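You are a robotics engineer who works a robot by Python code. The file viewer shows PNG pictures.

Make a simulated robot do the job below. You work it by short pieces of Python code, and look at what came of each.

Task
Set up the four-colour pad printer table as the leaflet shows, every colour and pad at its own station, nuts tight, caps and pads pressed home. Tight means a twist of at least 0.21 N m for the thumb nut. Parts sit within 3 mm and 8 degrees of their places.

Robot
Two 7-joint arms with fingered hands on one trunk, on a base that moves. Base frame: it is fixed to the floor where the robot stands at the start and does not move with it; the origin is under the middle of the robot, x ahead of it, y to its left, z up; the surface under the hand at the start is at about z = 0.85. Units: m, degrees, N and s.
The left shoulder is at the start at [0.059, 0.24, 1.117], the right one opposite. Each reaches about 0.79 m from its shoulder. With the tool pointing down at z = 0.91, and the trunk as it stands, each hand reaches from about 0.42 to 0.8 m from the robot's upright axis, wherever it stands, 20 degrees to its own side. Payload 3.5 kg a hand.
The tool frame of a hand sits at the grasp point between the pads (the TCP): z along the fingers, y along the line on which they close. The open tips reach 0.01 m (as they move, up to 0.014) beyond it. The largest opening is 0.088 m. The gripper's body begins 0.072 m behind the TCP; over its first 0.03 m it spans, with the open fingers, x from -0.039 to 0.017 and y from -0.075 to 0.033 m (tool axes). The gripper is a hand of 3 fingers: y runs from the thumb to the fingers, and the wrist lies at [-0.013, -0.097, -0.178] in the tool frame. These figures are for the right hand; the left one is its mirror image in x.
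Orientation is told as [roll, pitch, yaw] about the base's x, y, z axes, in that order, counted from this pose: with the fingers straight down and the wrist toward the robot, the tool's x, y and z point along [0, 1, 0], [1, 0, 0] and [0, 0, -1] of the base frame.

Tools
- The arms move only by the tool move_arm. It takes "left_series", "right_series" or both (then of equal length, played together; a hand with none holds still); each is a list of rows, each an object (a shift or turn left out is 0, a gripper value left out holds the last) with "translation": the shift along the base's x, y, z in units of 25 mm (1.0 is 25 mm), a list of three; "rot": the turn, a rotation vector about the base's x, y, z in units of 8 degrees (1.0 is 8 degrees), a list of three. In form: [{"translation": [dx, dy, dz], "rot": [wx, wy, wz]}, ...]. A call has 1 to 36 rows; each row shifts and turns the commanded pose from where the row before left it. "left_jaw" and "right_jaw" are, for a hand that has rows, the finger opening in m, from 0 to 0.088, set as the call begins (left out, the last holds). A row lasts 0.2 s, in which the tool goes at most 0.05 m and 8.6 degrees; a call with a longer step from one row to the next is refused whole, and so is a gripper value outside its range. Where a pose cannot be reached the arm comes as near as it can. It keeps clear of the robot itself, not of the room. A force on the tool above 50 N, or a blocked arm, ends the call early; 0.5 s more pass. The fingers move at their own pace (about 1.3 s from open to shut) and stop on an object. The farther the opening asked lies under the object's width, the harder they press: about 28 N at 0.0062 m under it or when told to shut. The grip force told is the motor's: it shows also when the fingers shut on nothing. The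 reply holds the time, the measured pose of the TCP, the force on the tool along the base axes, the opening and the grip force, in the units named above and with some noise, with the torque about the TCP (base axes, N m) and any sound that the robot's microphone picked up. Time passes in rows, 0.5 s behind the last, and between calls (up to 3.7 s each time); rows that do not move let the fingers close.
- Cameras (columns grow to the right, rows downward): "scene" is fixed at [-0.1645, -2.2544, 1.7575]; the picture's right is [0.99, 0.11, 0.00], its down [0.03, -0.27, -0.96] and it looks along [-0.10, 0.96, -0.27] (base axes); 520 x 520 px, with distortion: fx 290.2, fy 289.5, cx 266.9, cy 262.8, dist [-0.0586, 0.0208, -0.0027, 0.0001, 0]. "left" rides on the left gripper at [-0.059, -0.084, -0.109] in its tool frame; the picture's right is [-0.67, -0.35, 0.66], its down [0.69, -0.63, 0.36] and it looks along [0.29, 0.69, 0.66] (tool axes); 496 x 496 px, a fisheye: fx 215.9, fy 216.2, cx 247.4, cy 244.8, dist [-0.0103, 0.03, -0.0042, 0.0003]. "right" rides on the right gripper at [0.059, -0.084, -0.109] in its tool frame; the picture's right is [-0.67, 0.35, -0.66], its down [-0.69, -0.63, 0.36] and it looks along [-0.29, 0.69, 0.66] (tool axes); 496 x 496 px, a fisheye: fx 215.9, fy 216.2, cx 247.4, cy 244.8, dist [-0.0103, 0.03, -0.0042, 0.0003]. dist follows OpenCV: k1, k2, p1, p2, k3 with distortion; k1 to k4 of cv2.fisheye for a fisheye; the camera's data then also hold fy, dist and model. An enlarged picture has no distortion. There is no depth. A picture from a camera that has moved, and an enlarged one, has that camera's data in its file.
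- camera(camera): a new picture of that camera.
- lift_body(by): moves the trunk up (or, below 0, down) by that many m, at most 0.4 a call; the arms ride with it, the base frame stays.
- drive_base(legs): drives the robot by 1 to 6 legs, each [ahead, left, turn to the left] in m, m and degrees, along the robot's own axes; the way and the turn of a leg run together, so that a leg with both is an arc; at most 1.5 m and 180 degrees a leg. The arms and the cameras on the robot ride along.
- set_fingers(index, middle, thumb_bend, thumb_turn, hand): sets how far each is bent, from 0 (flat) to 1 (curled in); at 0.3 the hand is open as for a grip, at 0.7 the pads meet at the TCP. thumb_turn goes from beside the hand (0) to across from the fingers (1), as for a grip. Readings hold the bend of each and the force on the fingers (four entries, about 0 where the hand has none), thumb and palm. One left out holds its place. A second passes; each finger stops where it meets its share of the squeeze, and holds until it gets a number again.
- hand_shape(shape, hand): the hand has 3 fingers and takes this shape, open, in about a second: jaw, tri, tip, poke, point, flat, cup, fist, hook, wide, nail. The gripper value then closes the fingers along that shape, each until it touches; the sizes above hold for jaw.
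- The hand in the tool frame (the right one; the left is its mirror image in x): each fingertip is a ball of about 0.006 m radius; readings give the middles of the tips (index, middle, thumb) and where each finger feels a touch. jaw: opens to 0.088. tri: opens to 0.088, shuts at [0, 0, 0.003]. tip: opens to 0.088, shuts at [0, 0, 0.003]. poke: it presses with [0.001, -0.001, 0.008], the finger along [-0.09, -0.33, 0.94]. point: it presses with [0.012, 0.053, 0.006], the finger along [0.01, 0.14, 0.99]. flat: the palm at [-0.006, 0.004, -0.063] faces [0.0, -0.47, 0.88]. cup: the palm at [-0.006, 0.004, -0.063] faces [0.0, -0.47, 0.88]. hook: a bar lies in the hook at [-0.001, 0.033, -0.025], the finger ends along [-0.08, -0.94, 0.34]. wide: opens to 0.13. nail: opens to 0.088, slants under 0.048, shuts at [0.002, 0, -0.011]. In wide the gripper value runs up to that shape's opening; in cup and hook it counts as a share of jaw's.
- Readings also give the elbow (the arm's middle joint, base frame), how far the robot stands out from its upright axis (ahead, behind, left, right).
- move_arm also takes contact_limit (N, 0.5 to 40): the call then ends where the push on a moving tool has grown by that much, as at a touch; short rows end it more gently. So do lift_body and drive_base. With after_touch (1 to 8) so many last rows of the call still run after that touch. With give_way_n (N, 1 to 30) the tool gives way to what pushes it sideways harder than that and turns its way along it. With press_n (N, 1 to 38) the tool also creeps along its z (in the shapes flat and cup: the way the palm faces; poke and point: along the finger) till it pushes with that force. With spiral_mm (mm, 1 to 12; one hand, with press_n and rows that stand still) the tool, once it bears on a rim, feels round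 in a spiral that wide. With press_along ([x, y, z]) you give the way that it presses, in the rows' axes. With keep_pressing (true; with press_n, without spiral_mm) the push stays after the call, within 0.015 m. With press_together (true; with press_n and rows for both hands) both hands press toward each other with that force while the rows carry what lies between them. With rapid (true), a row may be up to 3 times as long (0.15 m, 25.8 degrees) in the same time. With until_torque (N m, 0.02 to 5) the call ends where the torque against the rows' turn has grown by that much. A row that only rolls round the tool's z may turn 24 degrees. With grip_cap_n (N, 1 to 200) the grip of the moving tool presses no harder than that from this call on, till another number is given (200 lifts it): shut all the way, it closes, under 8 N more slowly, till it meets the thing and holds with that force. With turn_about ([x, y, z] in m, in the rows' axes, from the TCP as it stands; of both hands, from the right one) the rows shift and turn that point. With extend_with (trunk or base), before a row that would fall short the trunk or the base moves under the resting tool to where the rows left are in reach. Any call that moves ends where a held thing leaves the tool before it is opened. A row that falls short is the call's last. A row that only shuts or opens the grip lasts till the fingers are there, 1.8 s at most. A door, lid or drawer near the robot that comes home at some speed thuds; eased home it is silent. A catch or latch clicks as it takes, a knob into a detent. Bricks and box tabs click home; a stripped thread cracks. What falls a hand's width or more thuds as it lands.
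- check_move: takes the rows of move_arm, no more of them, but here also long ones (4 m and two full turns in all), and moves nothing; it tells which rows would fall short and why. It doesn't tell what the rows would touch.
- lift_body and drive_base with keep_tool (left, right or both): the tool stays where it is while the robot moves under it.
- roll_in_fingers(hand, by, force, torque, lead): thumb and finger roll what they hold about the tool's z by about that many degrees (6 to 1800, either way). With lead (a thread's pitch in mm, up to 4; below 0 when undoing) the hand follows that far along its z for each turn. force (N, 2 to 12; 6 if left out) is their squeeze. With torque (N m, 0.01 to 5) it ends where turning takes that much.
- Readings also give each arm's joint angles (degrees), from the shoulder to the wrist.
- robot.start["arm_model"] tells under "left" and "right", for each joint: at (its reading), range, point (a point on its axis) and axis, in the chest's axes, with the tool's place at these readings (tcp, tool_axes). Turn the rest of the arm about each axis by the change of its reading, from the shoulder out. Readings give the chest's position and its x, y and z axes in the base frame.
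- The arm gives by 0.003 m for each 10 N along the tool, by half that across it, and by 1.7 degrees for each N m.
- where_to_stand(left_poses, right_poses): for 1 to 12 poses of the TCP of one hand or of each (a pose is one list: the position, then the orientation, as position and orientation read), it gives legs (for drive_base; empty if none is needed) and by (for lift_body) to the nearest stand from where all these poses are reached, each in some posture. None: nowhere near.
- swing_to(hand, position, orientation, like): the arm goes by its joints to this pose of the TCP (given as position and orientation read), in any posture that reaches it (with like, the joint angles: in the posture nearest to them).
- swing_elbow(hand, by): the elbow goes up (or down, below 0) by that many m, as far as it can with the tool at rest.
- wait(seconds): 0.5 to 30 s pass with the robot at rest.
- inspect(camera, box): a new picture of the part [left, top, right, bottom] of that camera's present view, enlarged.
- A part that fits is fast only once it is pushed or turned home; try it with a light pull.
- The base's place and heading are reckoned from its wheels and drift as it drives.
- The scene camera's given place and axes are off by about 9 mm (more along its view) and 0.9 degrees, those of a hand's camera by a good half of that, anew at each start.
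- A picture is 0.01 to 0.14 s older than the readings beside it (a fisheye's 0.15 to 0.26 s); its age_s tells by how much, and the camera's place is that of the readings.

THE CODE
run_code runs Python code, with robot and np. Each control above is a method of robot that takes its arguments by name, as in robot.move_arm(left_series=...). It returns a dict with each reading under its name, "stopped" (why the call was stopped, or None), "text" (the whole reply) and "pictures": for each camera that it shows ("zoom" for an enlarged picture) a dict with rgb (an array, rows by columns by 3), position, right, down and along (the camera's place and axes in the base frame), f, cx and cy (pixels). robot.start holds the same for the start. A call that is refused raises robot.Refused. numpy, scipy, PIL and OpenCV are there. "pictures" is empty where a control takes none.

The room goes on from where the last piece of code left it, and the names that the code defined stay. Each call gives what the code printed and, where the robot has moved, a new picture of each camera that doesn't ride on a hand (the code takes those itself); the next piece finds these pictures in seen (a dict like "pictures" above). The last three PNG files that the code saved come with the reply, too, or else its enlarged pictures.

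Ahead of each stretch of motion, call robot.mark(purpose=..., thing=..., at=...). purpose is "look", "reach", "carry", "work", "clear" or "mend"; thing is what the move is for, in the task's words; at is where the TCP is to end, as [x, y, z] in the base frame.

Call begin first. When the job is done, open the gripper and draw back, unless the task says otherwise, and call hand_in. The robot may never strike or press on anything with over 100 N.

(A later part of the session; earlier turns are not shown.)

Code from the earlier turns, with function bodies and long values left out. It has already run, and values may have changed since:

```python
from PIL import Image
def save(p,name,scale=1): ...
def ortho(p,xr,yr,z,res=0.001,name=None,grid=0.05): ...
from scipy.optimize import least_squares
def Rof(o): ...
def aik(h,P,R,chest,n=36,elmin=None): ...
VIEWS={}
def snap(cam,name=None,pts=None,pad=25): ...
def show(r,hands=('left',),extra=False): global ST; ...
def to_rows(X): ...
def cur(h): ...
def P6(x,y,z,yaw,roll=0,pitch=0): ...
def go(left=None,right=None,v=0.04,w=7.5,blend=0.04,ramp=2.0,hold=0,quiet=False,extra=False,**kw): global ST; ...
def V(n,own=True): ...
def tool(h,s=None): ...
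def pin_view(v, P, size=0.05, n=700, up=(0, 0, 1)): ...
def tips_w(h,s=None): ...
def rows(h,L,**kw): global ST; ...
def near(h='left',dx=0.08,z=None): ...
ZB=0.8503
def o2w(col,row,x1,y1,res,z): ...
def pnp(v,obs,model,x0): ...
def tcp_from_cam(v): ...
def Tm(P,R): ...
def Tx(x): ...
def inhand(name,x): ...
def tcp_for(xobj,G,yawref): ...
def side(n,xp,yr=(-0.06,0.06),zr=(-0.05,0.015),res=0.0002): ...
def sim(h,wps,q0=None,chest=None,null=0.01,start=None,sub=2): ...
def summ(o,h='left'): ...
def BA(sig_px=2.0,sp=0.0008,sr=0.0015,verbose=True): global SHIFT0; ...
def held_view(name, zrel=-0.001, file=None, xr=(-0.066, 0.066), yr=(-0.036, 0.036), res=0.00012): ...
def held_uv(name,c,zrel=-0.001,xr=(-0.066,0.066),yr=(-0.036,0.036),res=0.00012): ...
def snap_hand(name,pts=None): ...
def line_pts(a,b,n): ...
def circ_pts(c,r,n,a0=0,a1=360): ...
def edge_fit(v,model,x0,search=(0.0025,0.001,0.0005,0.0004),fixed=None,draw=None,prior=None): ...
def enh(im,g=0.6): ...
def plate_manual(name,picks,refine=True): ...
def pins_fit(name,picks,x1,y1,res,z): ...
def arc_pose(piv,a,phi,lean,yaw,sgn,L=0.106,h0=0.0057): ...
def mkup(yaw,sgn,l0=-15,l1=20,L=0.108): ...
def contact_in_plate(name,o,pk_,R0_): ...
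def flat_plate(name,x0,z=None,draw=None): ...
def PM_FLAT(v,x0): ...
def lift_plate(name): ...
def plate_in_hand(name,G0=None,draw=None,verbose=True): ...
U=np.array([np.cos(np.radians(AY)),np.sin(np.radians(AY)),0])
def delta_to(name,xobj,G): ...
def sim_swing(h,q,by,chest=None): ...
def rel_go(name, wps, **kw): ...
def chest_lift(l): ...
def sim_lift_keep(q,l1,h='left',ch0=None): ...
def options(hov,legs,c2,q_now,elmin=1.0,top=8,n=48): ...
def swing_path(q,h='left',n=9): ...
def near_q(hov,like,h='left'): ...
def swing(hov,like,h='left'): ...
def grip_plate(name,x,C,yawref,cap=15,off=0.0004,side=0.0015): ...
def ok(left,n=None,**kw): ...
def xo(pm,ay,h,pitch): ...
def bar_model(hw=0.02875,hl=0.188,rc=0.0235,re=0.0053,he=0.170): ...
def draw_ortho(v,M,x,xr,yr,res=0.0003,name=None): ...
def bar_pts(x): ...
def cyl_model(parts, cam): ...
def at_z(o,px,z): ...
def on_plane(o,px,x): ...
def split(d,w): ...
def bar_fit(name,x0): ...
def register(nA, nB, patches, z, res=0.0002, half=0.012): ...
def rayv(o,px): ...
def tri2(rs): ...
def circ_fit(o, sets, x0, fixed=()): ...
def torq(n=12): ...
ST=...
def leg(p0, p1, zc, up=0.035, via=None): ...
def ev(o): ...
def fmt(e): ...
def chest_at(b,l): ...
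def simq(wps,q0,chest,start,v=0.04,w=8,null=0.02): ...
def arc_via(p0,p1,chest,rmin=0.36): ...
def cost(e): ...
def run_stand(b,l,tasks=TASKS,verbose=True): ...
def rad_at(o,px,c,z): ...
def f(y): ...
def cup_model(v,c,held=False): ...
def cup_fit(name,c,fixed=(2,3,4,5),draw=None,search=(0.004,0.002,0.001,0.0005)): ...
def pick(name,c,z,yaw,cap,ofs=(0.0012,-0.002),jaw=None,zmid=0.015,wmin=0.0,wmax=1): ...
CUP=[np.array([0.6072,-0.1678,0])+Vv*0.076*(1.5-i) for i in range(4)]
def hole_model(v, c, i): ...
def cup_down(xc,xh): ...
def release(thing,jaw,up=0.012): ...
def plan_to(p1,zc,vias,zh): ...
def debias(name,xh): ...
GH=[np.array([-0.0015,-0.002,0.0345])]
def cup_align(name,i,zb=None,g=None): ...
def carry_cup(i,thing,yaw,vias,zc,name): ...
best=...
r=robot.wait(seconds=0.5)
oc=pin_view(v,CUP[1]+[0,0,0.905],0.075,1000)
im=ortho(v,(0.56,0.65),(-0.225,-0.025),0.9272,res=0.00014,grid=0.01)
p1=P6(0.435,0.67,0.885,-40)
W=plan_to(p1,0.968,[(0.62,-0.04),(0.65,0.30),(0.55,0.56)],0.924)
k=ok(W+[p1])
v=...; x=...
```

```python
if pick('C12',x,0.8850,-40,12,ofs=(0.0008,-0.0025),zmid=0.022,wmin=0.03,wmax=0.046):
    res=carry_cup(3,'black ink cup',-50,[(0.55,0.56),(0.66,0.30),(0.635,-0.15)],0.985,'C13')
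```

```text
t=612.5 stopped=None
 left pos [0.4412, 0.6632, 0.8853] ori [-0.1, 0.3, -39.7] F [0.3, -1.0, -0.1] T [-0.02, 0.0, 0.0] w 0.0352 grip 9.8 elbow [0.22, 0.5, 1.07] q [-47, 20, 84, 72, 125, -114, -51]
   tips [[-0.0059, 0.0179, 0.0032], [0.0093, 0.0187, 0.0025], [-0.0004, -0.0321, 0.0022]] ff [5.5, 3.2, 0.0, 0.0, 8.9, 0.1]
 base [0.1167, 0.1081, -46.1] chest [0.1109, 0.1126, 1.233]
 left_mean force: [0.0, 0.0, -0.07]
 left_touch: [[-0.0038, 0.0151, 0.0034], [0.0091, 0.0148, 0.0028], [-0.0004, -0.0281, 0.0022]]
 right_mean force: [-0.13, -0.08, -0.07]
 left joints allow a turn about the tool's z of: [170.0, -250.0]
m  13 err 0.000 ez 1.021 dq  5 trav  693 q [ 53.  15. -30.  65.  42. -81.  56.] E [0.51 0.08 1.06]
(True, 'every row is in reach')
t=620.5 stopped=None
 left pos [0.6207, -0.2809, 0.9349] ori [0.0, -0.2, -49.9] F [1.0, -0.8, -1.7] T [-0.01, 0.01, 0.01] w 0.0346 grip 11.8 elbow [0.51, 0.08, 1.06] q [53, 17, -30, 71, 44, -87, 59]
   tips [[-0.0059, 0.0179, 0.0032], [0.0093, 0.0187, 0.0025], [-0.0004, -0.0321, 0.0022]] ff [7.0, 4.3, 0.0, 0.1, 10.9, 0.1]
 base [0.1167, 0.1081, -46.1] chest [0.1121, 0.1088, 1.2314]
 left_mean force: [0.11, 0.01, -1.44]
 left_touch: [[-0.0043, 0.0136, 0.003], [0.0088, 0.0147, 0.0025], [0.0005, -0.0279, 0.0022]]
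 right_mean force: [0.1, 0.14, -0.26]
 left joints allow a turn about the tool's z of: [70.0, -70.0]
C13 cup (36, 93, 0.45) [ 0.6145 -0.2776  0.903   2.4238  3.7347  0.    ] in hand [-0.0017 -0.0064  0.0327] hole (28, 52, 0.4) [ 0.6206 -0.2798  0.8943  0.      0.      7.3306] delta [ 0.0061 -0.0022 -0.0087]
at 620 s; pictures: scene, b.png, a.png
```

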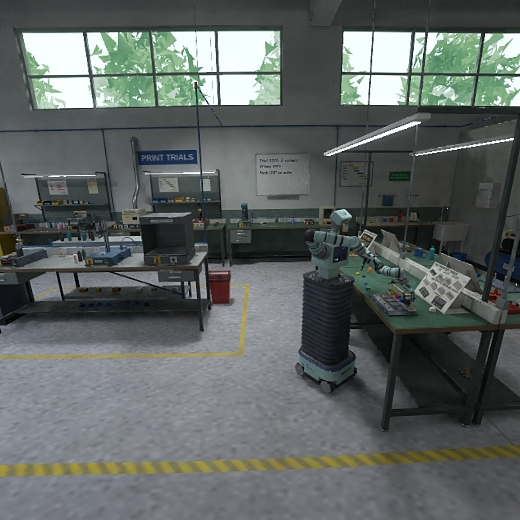

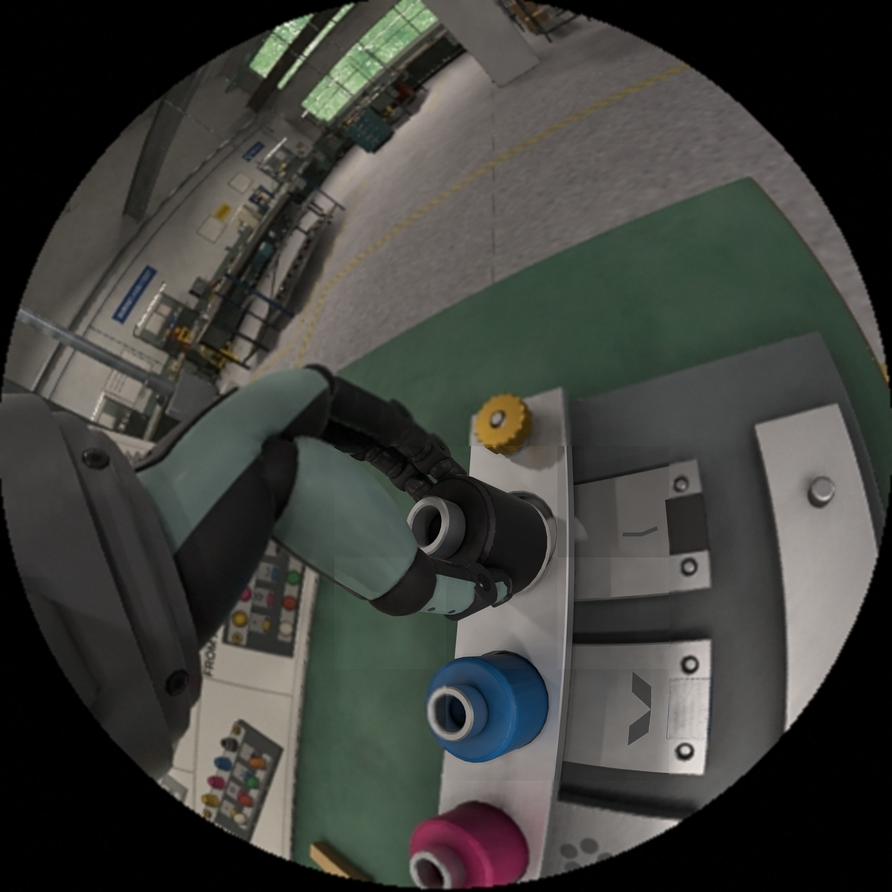

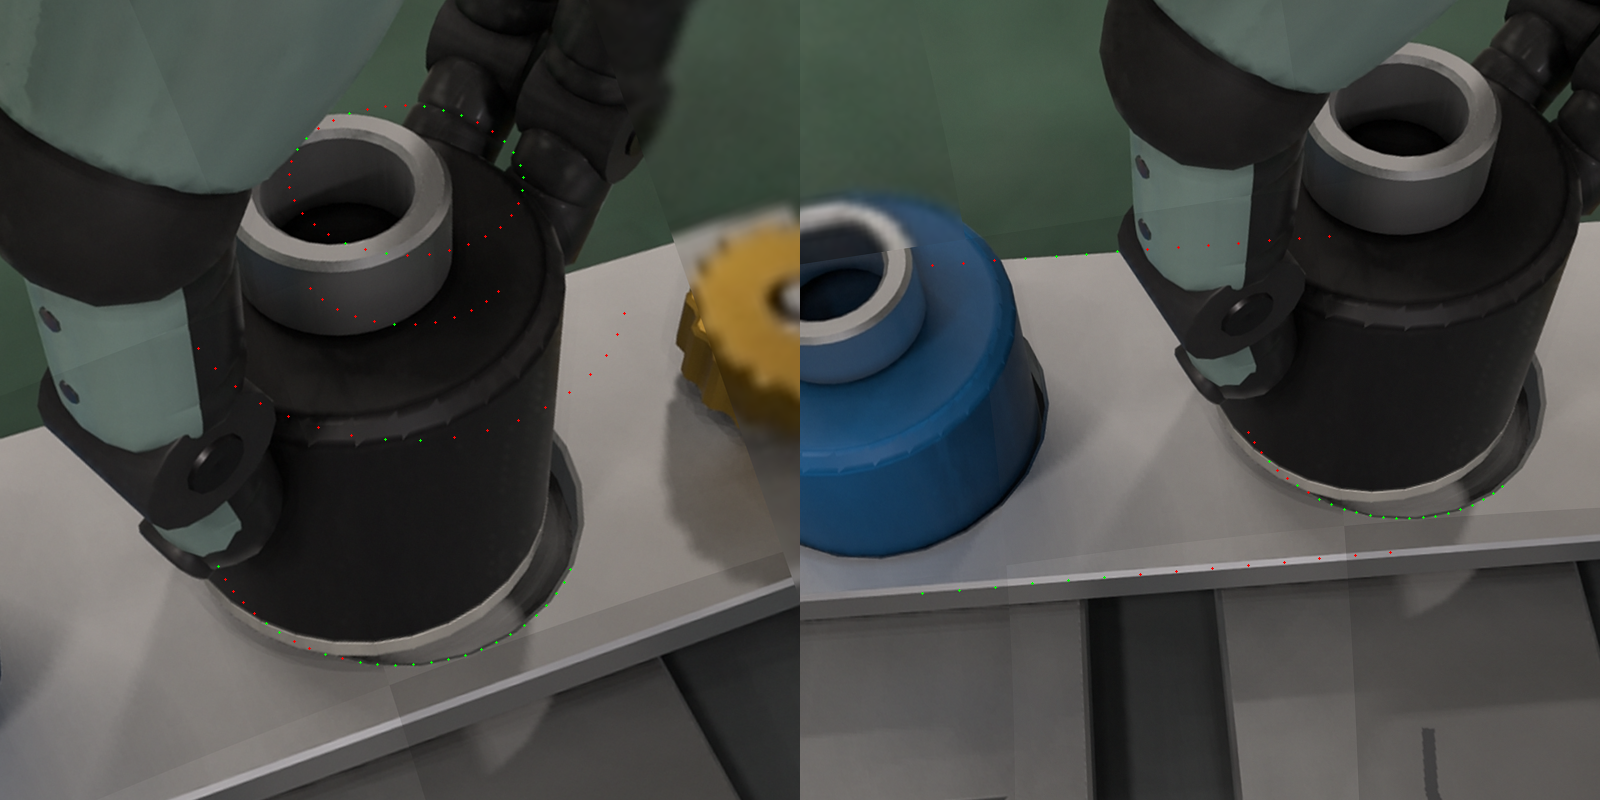

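```python
P,R=tcp_from_cam(VIEWS['C13']); best=None
for g in ([0.002,-0.0062,0.0345],[0.003,-0.0062,0.0345],[0.003,-0.007,0.036],[0.002,-0.005,0.0355]):
    x,q=cup_fit('C13',P+R@g,fixed=(5,),search=(0.002,0.001,0.0005))
    if best is None or q[0]>best[1][0]: best=(x,q)
xc,q=cup_fit('C13',best[0],fixed=(5,),search=(0.0007,0.0005),draw='c.png'); GH[0]=R.T@(xc[:3]-P); print(GH[0].round(4))
im=ortho(V('C13',own=False),(0.575,0.66),(-0.36,-0.225),0.893,res=0.0001,grid=0.01); Image.fromarray(enh(im,0.8)).save('a.png')
```

```text
C13 cup (31, 93, 0.7) [ 0.6206 -0.2754  0.8969  1.0902  1.9812  0.    ]
C13 cup (65, 93, 0.52) [ 0.6211 -0.2752  0.8992 -1.7247  0.2977  0.    ]
C13 cup (39, 93, 0.76) [ 0.6219 -0.2755  0.8939  0.0813  1.1543  0.    ]
C13 cup (29, 93, 0.82) [ 0.6215 -0.2757  0.8956  2.7667  1.4702  0.    ]
C13 cup (50, 93, 0.81) [ 0.6216 -0.2751  0.8977 -0.3243  1.708   0.    ]
[ 0.0053 -0.0038  0.0379]
at 620 s; pictures: c.png, a.png
```

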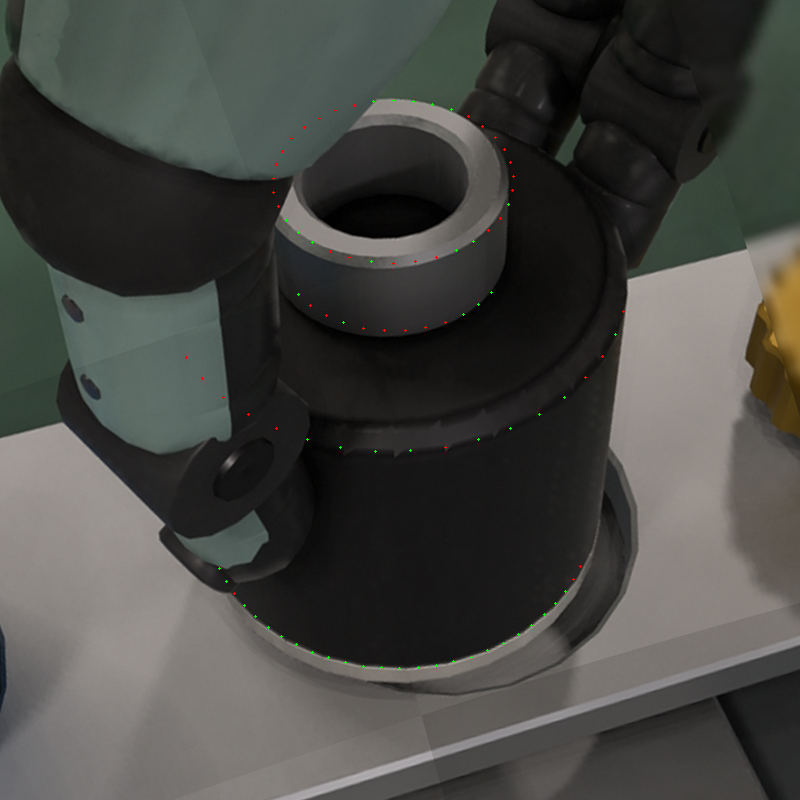

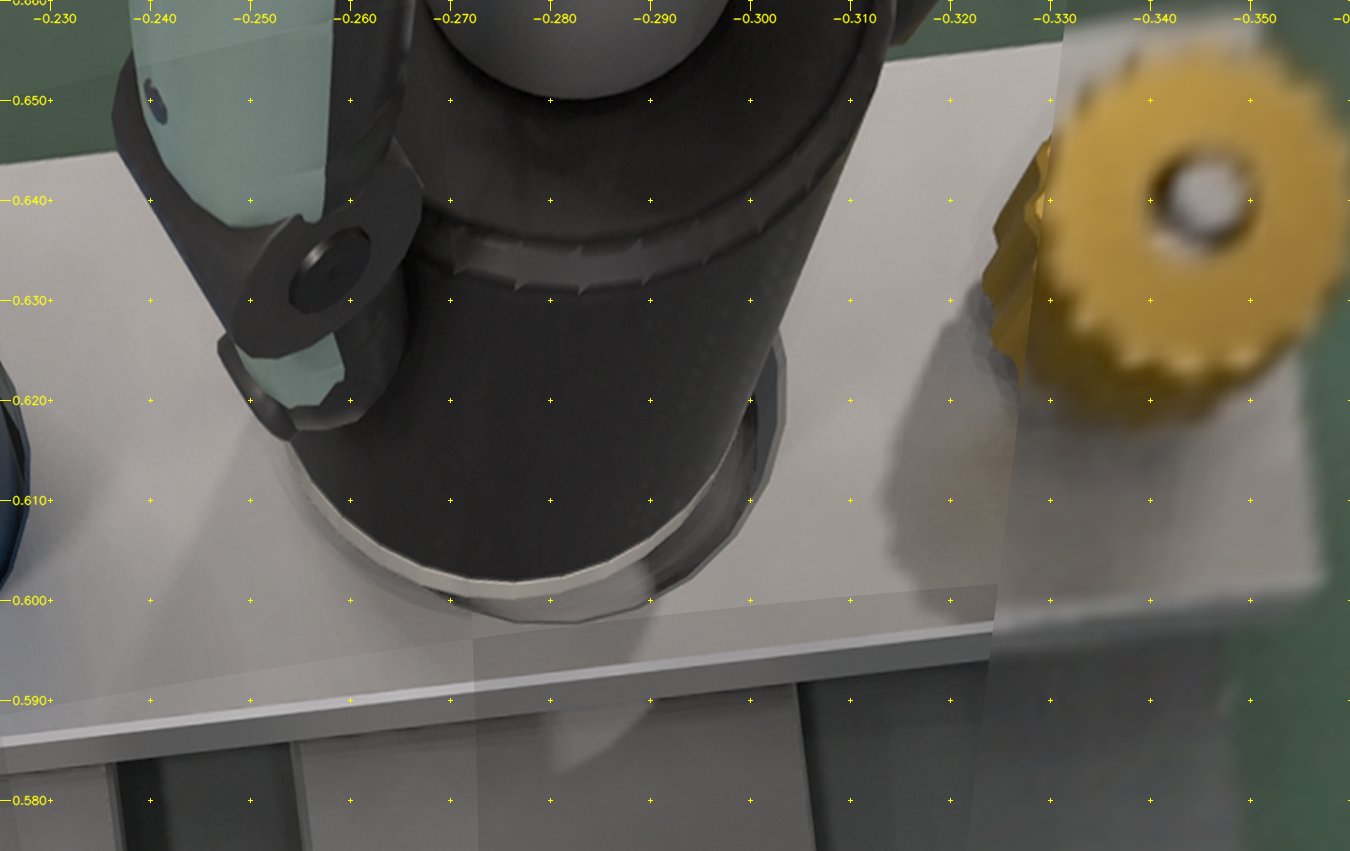

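```python
oc=edge_fit.last
xk,e=circ_fit(oc,[(0.0226,0,[(397,684),(320,668),(255,628),(480,666),(545,626),(590,562)]),(0.0111,0.0502,[(393,99),(508,185),(393,266),(300,238),(470,244)]),(0.0111,0.0414,[(390,336),(300,303),(480,303)]),(0.0226,0.0381,[(380,452),(480,440),(565,397),(620,325)])],[*xc[:3],0,0]); print(xk.round(4),e, (R.T@(xk[:3]-P)).round(4))
GH[0]=R.T@(xk[:3]-P)
xh=np.array([0.6213,-0.2801,0.893]); print((xh-xk[:3]).round(4))
```

```text
[ 0.6191 -0.2747  0.8992 -0.668   2.7826] [ 0.42  0.05 -0.19 -0.   -0.14  0.03  0.29 -0.24  0.37 -0.14  0.28  0.34 -0.12 -0.02 -0.37 -0.19 -0.14 -0.02] [ 0.0036 -0.0058  0.0364]
[ 0.0022 -0.0054 -0.0062]
at 620 s; pictures: none, as the robot has not moved
```

```python
r=rows('left',[[0.0004,-0.003,-0.001,0.3,-1.2,0],[0.0002,-0.0022,-0.0015,0.2,-1.0,0],[0,0,0],[0,0,0]])
P,R=tool('left'); v=snap('left','C14',[P,CUP[3]+[0,0,0.89],CUP[3]+[0,0,0.89]-U*0.03],pad=25)
P,R=tcp_from_cam(VIEWS['C14']); xc,q=cup_fit('C14',P+R@GH[0],fixed=(5,),search=(0.001,0.0006,0.0004),draw='c.png'); print((P+R@GH[0]).round(4))
im=ortho(V('C14',own=False),(0.585,0.64),(-0.315,-0.245),0.893,res=0.00007,grid=0.01); Image.fromarray(enh(im,0.8)).save('a.png')
```

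```text
t=621.3 stopped=None
 left pos [0.621, -0.2871, 0.934] ori [1.8, -1.0, -49.9] F [0.0, -0.1, -1.8] T [0.0, 0.02, 0.0] w 0.0346 grip 12.2 elbow [0.51, 0.08, 1.07] q [54, 16, -31, 69, 42, -86, 59]
   tips [[-0.0059, 0.0179, 0.0032], [0.0093, 0.0187, 0.0025], [-0.0004, -0.0321, 0.0022]] ff [7.0, 4.3, 0.1, 0.0, 10.9, 0.0]
 base [0.1167, 0.1081, -46.1] chest [0.1122, 0.1089, 1.2314]
 left_mean force: [-0.14, -0.16, -1.31]
 left_touch: [[-0.0042, 0.0135, 0.0035], [0.0088, 0.0154, 0.0033], [-0.0002, -0.0278, 0.0024]]
 right_mean force: [-0.24, 0.0, 0.14]
 left joints allow a turn about the tool's z of: [70.0, -60.0]
C14 cup (70, 93, 0.4) [ 0.6209 -0.2801  0.8982 -0.7605  0.1807  0.    ]
[ 0.6215 -0.2801  0.8972]
at 621 s; pictures: scene, c.png, a.png
```

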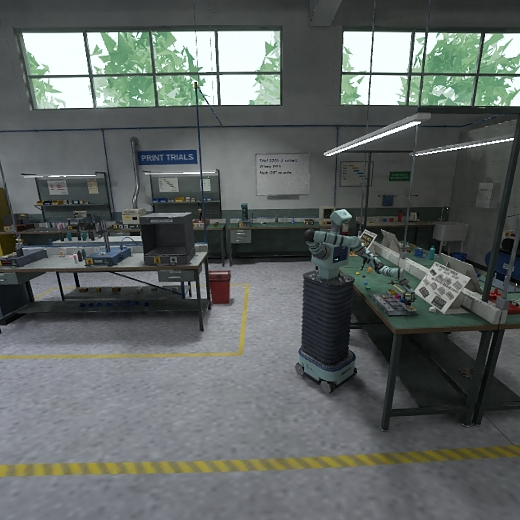

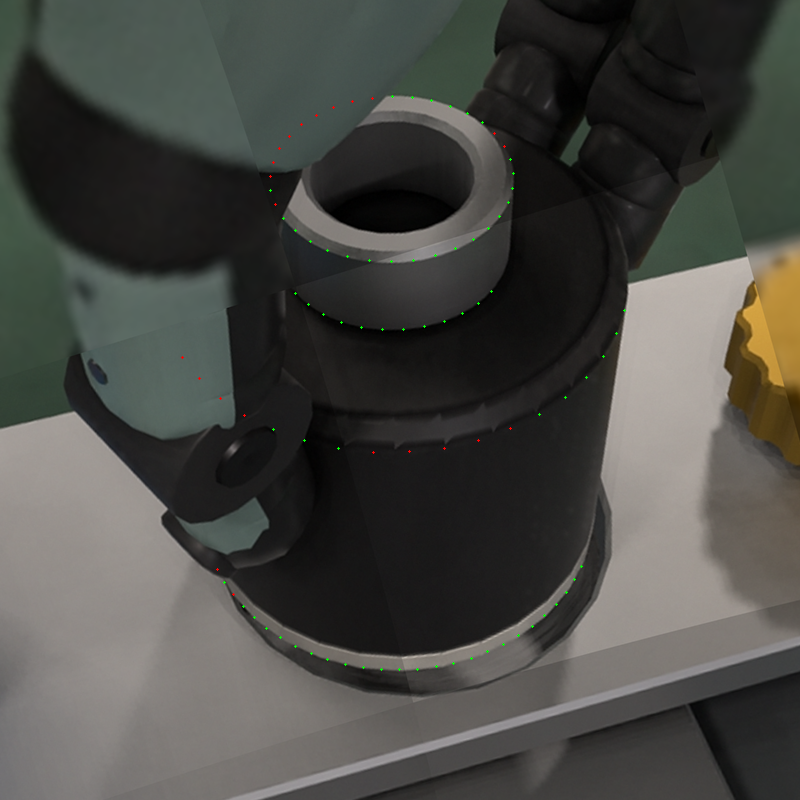

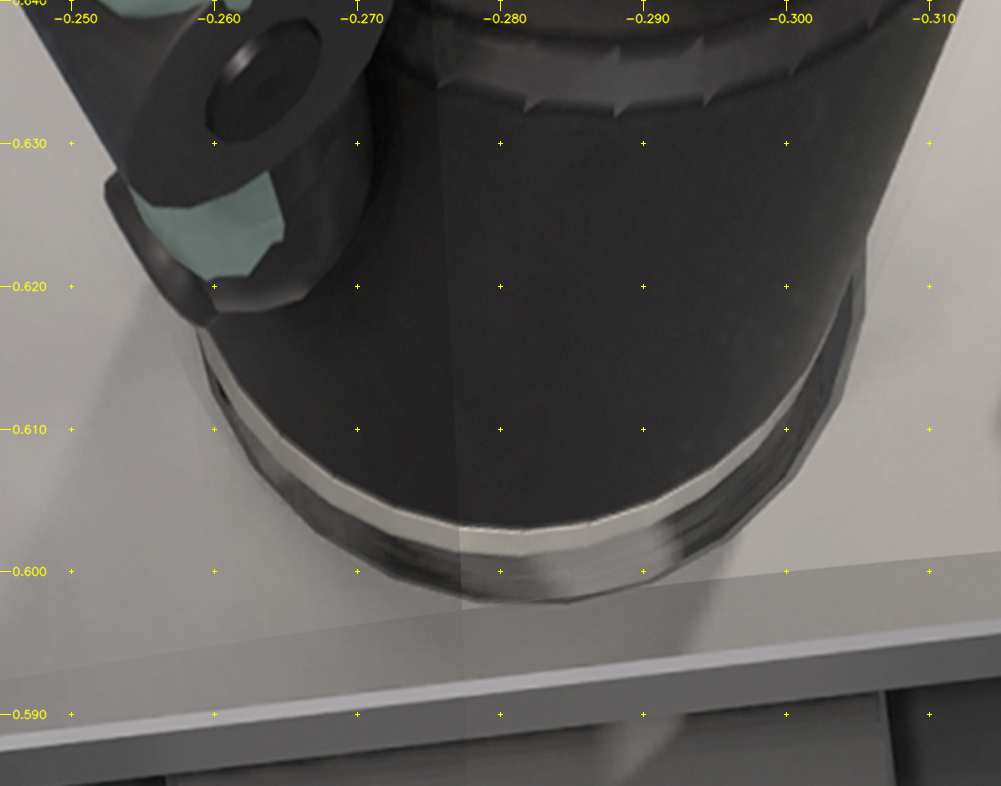

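```python
z0=ST['left_position'][2]
r=rows('left',[[0.0003,-0.0017,-0.001],[0,0,-0.002],[0,0,-0.002],[0,0,-0.002],[0,0,-0.003],[0,0,-0.0035],[0,0,-0.0035],[0,0,-0.0025],[0,0,-0.0015],[0,0,-0.0012],[0,0,0]],contact_limit=4.5); print('down',z0-r['left_position'][2])
P,R=tool('left'); v=snap('left','C15',[P,CUP[3]+[0,0,0.89],CUP[2]+[0,0,0.92]],pad=25)
im=ortho(V('C15',own=False),(0.57,0.66),(-0.33,-0.17),0.9272,res=0.00014,grid=0.01); Image.fromarray(enh(im,0.8)).save('a.png')
oc=pin_view(V('C15',own=False),CUP[3]+[0,0,0.905],0.09,800); Image.fromarray(enh(oc['rgb'],0.7)).save('c.png')
```

```text
t=623.7 stopped=None
 left pos [0.6223, -0.2898, 0.9136] ori [1.8, -1.0, -49.9] F [0.0, -0.8, -1.3] T [-0.03, -0.01, -0.04] w 0.0346 grip 12.3 elbow [0.51, 0.07, 1.06] q [53, 15, -32, 66, 40, -82, 58]
   tips [[-0.0059, 0.0179, 0.0032], [0.0093, 0.0187, 0.0025], [-0.0004, -0.0321, 0.0022]] ff [7.0, 4.3, 0.0, 0.0, 10.9, 0.0]
 base [0.1167, 0.1081, -46.1] chest [0.1121, 0.1088, 1.2314]
 left_touch: [[-0.004, 0.0142, 0.0023], [0.0084, 0.0154, 0.0033], [-0.0005, -0.0275, 0.0017]]
 left joints allow a turn about the tool's z of: [70.0, -60.0]
down 0.020400000000000085
at 624 s; pictures: scene, a.png, c.png
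```

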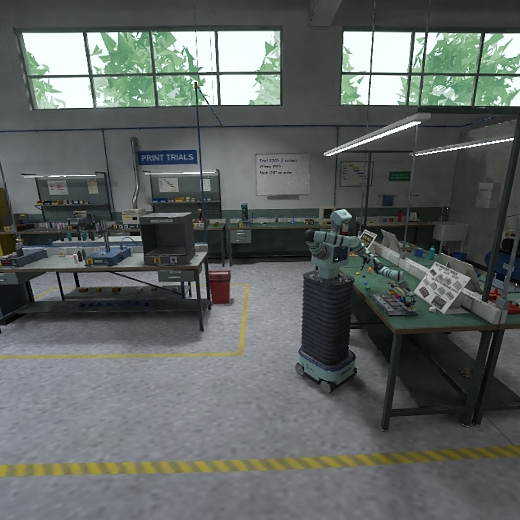

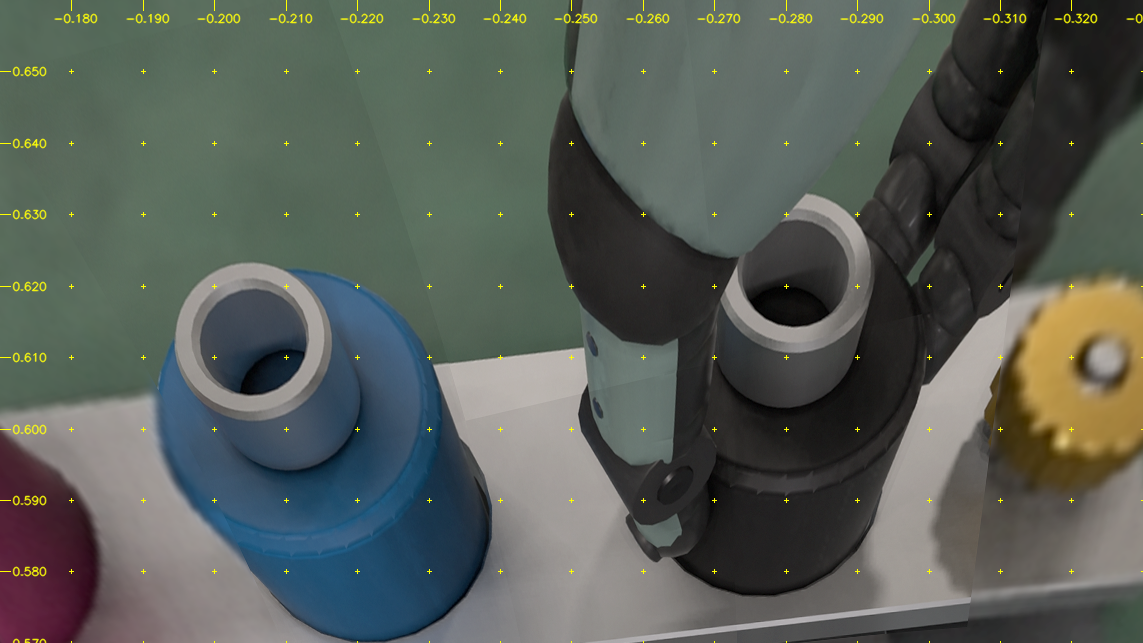

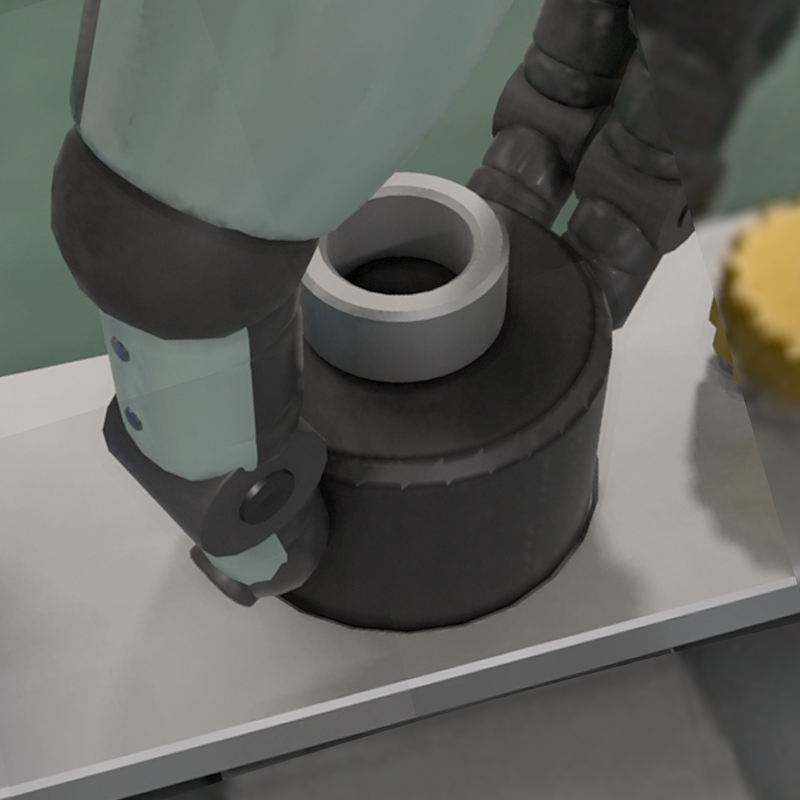

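```python
r=rows('left',[[0,0,-0.0016]],quiet=True); print(r['left_position'],r['left_contact_force'])
c=cur('left'); robot.mark(purpose='clear',thing='black ink cup',at=[float(c[0]),float(c[1]),0.96])
r=rows('left',[[0,0,0],[0,0,0],[-0.0022,0.0026,0.0005],[-0.0006,0.0007,0.005],[0,0,0.012]],left_jaw=0.058)
CAPS={'yellow':np.array([0.44,0.575,0.857]),'black':np.array([0.487,0.49,0.857]),'blue':np.array([0.462,0.294,0.857]),'magenta':np.array([0.93,0.169,0.857])}
oa=[pin_view(V(n,own=False),CAPS[k],0.06,600) for n,k in (('C12','yellow'),('C7','black'),('C0','blue'))]
Image.fromarray(np.hstack([enh(o['rgb'],0.8) for o in oa])).save('a.png')
ob=[pin_view(V(n,own=False),CAPS[k],0.06,600) for n,k in (('C7','yellow'),('C12','black'),('R10','magenta'))]
Image.fromarray(np.hstack([enh(o['rgb'],0.8) for o in ob])).save('b.png')
```

```text
[0.6226, -0.2902, 0.9131] [0.8, 0.0, 0.6]
t=626.5 stopped=None
 left pos [0.6204, -0.2858, 0.9283] ori [1.8, -1.0, -49.9] F [-0.6, 0.3, -0.1] T [-0.03, -0.01, 0.0] w 0.0587 grip 0.1 elbow [0.51, 0.08, 1.07] q [53, 16, -31, 69, 41, -86, 59]
   tips [[-0.0053, 0.0339, 0.0034], [0.0093, 0.0355, 0.0041], [-0.0015, -0.036, 0.0029]] ff [0.0, 0.0, 0.1, 0.0, 0.0, 0.0]
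 base [0.1167, 0.1081, -46.1] chest [0.112, 0.109, 1.2314]
 left joints allow a turn about the tool's z of: [70.0, -60.0]
at 627 s; pictures: scene, a.png, b.png
```

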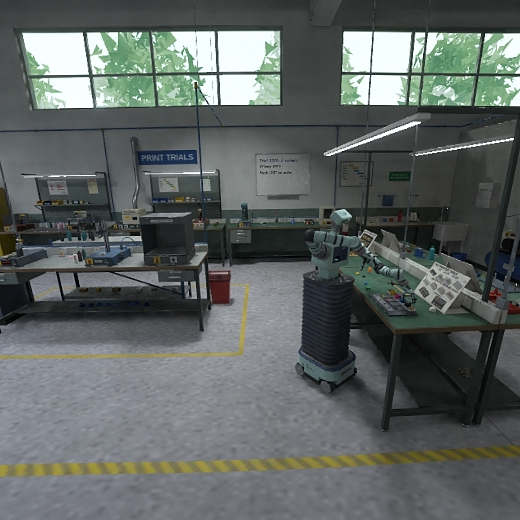

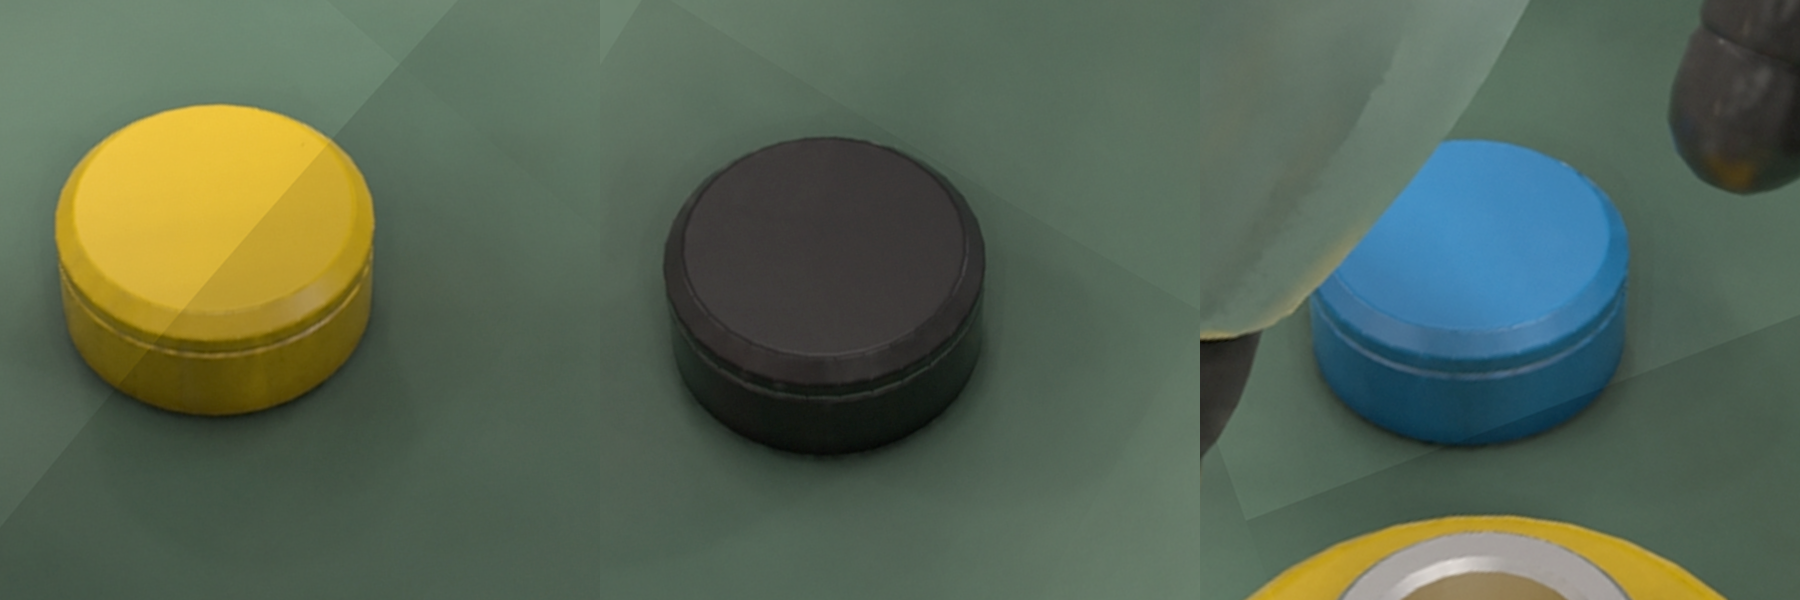

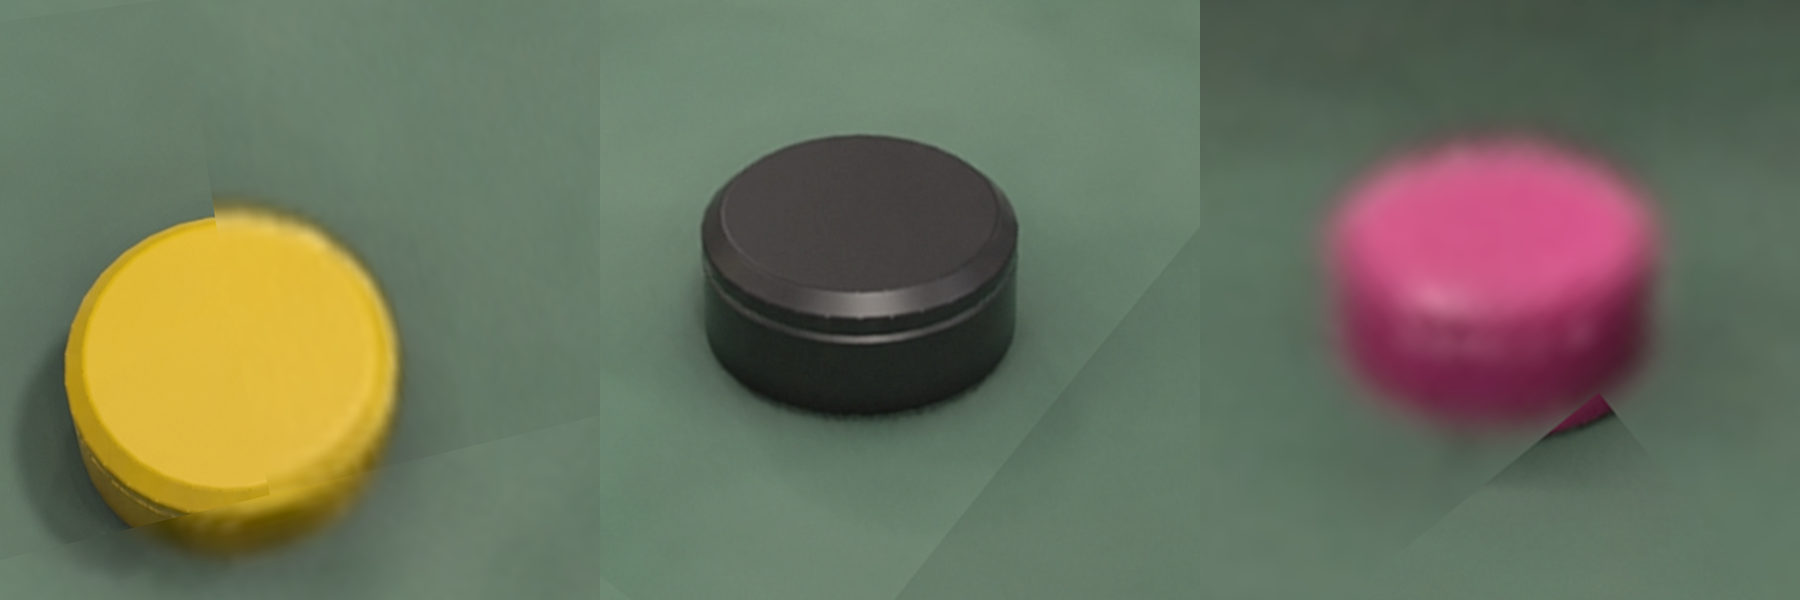

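```python
oc=oa[0]
sets={'bot':[(217,414),(140,400),(85,358),(300,393),(355,348)],'top':[(215,104),(76,207),(357,205),(215,311)],'ch':[(55,228),(375,225),(215,341)]}
def f(y):
    c=y[:2]; e=[rad_at(oc,p,c,ZB)-y[2] for p in sets['bot']]+[rad_at(oc,p,c,y[3])-y[4] for p in sets['top']]+[rad_at(oc,p,c,y[5])-y[2] for p in sets['ch']]
    return np.array(e)*1e3
s=least_squares(f,[0.44,0.575,0.016,0.864,0.014,0.862],x_scale=0.001); print(s.x.round(4),s.fun.round(2),(s.x[[3,5]]-ZB).round(4))
CAPS['yellow'][:2]=s.x[:2]
print('black',at_z(oa[1],(225,246),s.x[3]).round(4),at_z(ob[1],(260,213),s.x[3]).round(4),'blue',at_z(oa[2],(270,235),s.x[3]).round(4),'mag',at_z(ob[2],(295,228),s.x[3]).round(4))
for yw in (-40,-20,0,-60):
  for l in (0.113,0.06,0.02):
    ch=chest_at(ST['robot x, y, heading'],l); so=aik('left',[0.93,0.169,0.862],Rof(np.array([0,0,yw])),ch,elmin=0.97)
    print(yw,l,[(round(a),b.round(0).tolist()) for a,b,_ in so[:1]])
```

```text
[0.4508 0.576  0.016  0.8638 0.014  0.8617] [ 0.04  0.14  0.02 -0.17 -0.05  0.03 -0.18  0.13  0.02  0.05 -0.04  0.  ] [0.0135 0.0114]
black [0.4938 0.4871 0.8638] [0.4935 0.4882 0.8638] blue [0.4647 0.2917 0.8638] mag [0.9324 0.1701 0.8638]
-40 0.113 [(19, [43.0, 51.0, -0.0, 21.0, 82.0, -57.0, -28.0])]
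-40 0.06 [(45, [33.0, 59.0, 1.0, 47.0, 85.0, -66.0, -7.0])]
-40 0.02 [(54, [30.0, 64.0, 3.0, 56.0, 88.0, -70.0, 0.0])]
-20 0.113 [(39, [33.0, 50.0, -0.0, 41.0, 60.0, -56.0, 15.0])]
-20 0.06 [(56, [28.0, 58.0, 0.0, 58.0, 66.0, -66.0, 27.0])]
-20 0.02 [(64, [26.0, 64.0, 2.0, 66.0, 71.0, -71.0, 32.0])]
0 0.113 [(44, [33.0, 49.0, -3.0, 46.0, 44.0, -62.0, 49.0])]
0 0.06 [(59, [30.0, 57.0, -3.0, 61.0, 53.0, -73.0, 58.0])]
0 0.02 [(67, [29.0, 63.0, -2.0, 69.0, 60.0, -80.0, 62.0])]
-60 0.113 []
-60 0.06 [(13, [52.0, 58.0, -6.0, 15.0, 102.0, -75.0, -46.0])]
-60 0.02 [(36, [41.0, 64.0, -2.0, 38.0, 105.0, -79.0, -30.0])]
at 627 s; pictures: none, as the robot has not moved
```

```python
CAPS['black'][:2]=[0.4937,0.4876]; CAPS['blue'][:2]=[0.4647,0.2917]; CAPS['magenta'][:2]=[0.9324,0.1701]
def best_plan(xy,z,yaws,viasets,zc,zh,verbose=True):
    best=None
    for yw in yaws:
        for vias in viasets:
            p1=P6(*xy[:2],z,yw); W=plan_to(p1,zc,vias,zh); e=ev(sim('left',W+[p1]))
            if verbose: print(yw,fmt(e))
            if best is None or cost(e)<best[0]: best=(cost(e),p1,W)
    k=ok(best[2]+[best[1]]); print('chosen',best[1],k); return best[1],best[2],k[0]
def cap_model(v,c):
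    az=np.arctan2(v['position'][1]-c[1],v['position'][0]-c[0])
    return cyl_model([(0.016,0,-65,65,22),(0.014,0.0135,0,350,36),(0.016,0.0114,-85,85,22)],az)
def gen_fit(name,model,c,fixed=(2,3,4,5),draw=None,search=(0.003,0.0015,0.0008,0.0005),offs=None,good=0.78):
    v=V(name,own=False); best=None
    if offs is None: offs=[(0,0,0)]+[(a*r_,b*r_,0) for r_ in(0.003,0.006) for a,b in((1,0),(-1,0),(0,1),(0,-1),(.7,.7),(-.7,.7),(.7,-.7),(-.7,-.7))]
    for d in offs:
        x0=np.r_[np.array(c[:3])+d,0,0,0]; x,q=edge_fit(v,model(v,x0),x0,search=search,fixed=fixed)
        if best is None or q[0]>best[1][0]: best=(x,q)
        if q[0]>good*q[1]: break
    x,q=edge_fit(v,model(v,best[0]),best[0],search=(0.0005,0.0004),fixed=fixed,draw=(draw,700)); print(name,q,x.round(4)); return x,q
p1,W,k=best_plan(CAPS['blue'],0.8615,(-170,-150,-130,-110),[[(0.625,-0.15),(0.58,0.17)]],0.965,0.892)
if k:
    robot.mark(purpose='reach',thing='blue cap',at=p1[:3].tolist())
    go(W,v=0.042,blend=0.05,hold=2,left_jaw=0.052)
    v=snap('left','P0',[CAPS['blue'],[0.447,0.14,0.87]],pad=25); save(v,'b.png',0.3)
    x,q=gen_fit('P0',cap_model,[*CAPS['blue'][:2],ZB],draw='c.png')
```

```text
-170 m  13 err 0.000 ez 1.043 dq  5 trav  595 q [ -35.   48.   15.  124.  131. -130.  -69.] E [0.37 0.5  1.08]
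-150 m  13 err 0.000 ez 1.040 dq  5 trav  588 q [ -39.   42.   22.  123.  127. -122.  -63.] E [0.33 0.51 1.07]
-130 m  11 err 0.000 ez 1.036 dq  5 trav  584 q [ -43.   35.   28.  124.  122. -113.  -58.] E [0.29 0.5  1.06]
-110 m   8 err 0.000 ez 1.031 dq  5 trav  579 q [ -46.   27.   32.  127.  115. -103.  -51.] E [0.25 0.5  1.06]
chosen [   0.4647    0.2917    0.8615    0.        0.     -150.    ] (True, 'every row is in reach')
t=631.5 stopped=None
 left pos [0.463, 0.2941, 0.8899] ori [0.0, -0.1, -150.1] F [-1.1, 0.7, -0.2] T [-0.01, 0.02, 0.01] w 0.0525 grip 0.1 elbow [0.34, 0.52, 1.09] q [-42, 45, 25, 128, 132, -121, -61]
 base [0.1166, 0.1081, -46.1] chest [0.1121, 0.1121, 1.2337]
 left_mean force: [0.12, -0.23, -0.11]
 right_mean force: [-0.13, -0.09, -0.07]
 left joints allow a turn about the tool's z of: [100.0, -90.0]
P0 (71, 80, 0.49) [0.4652 0.2918 0.8503 0.     0.     0.    ]
at 632 s; pictures: scene, b.png, c.png
```

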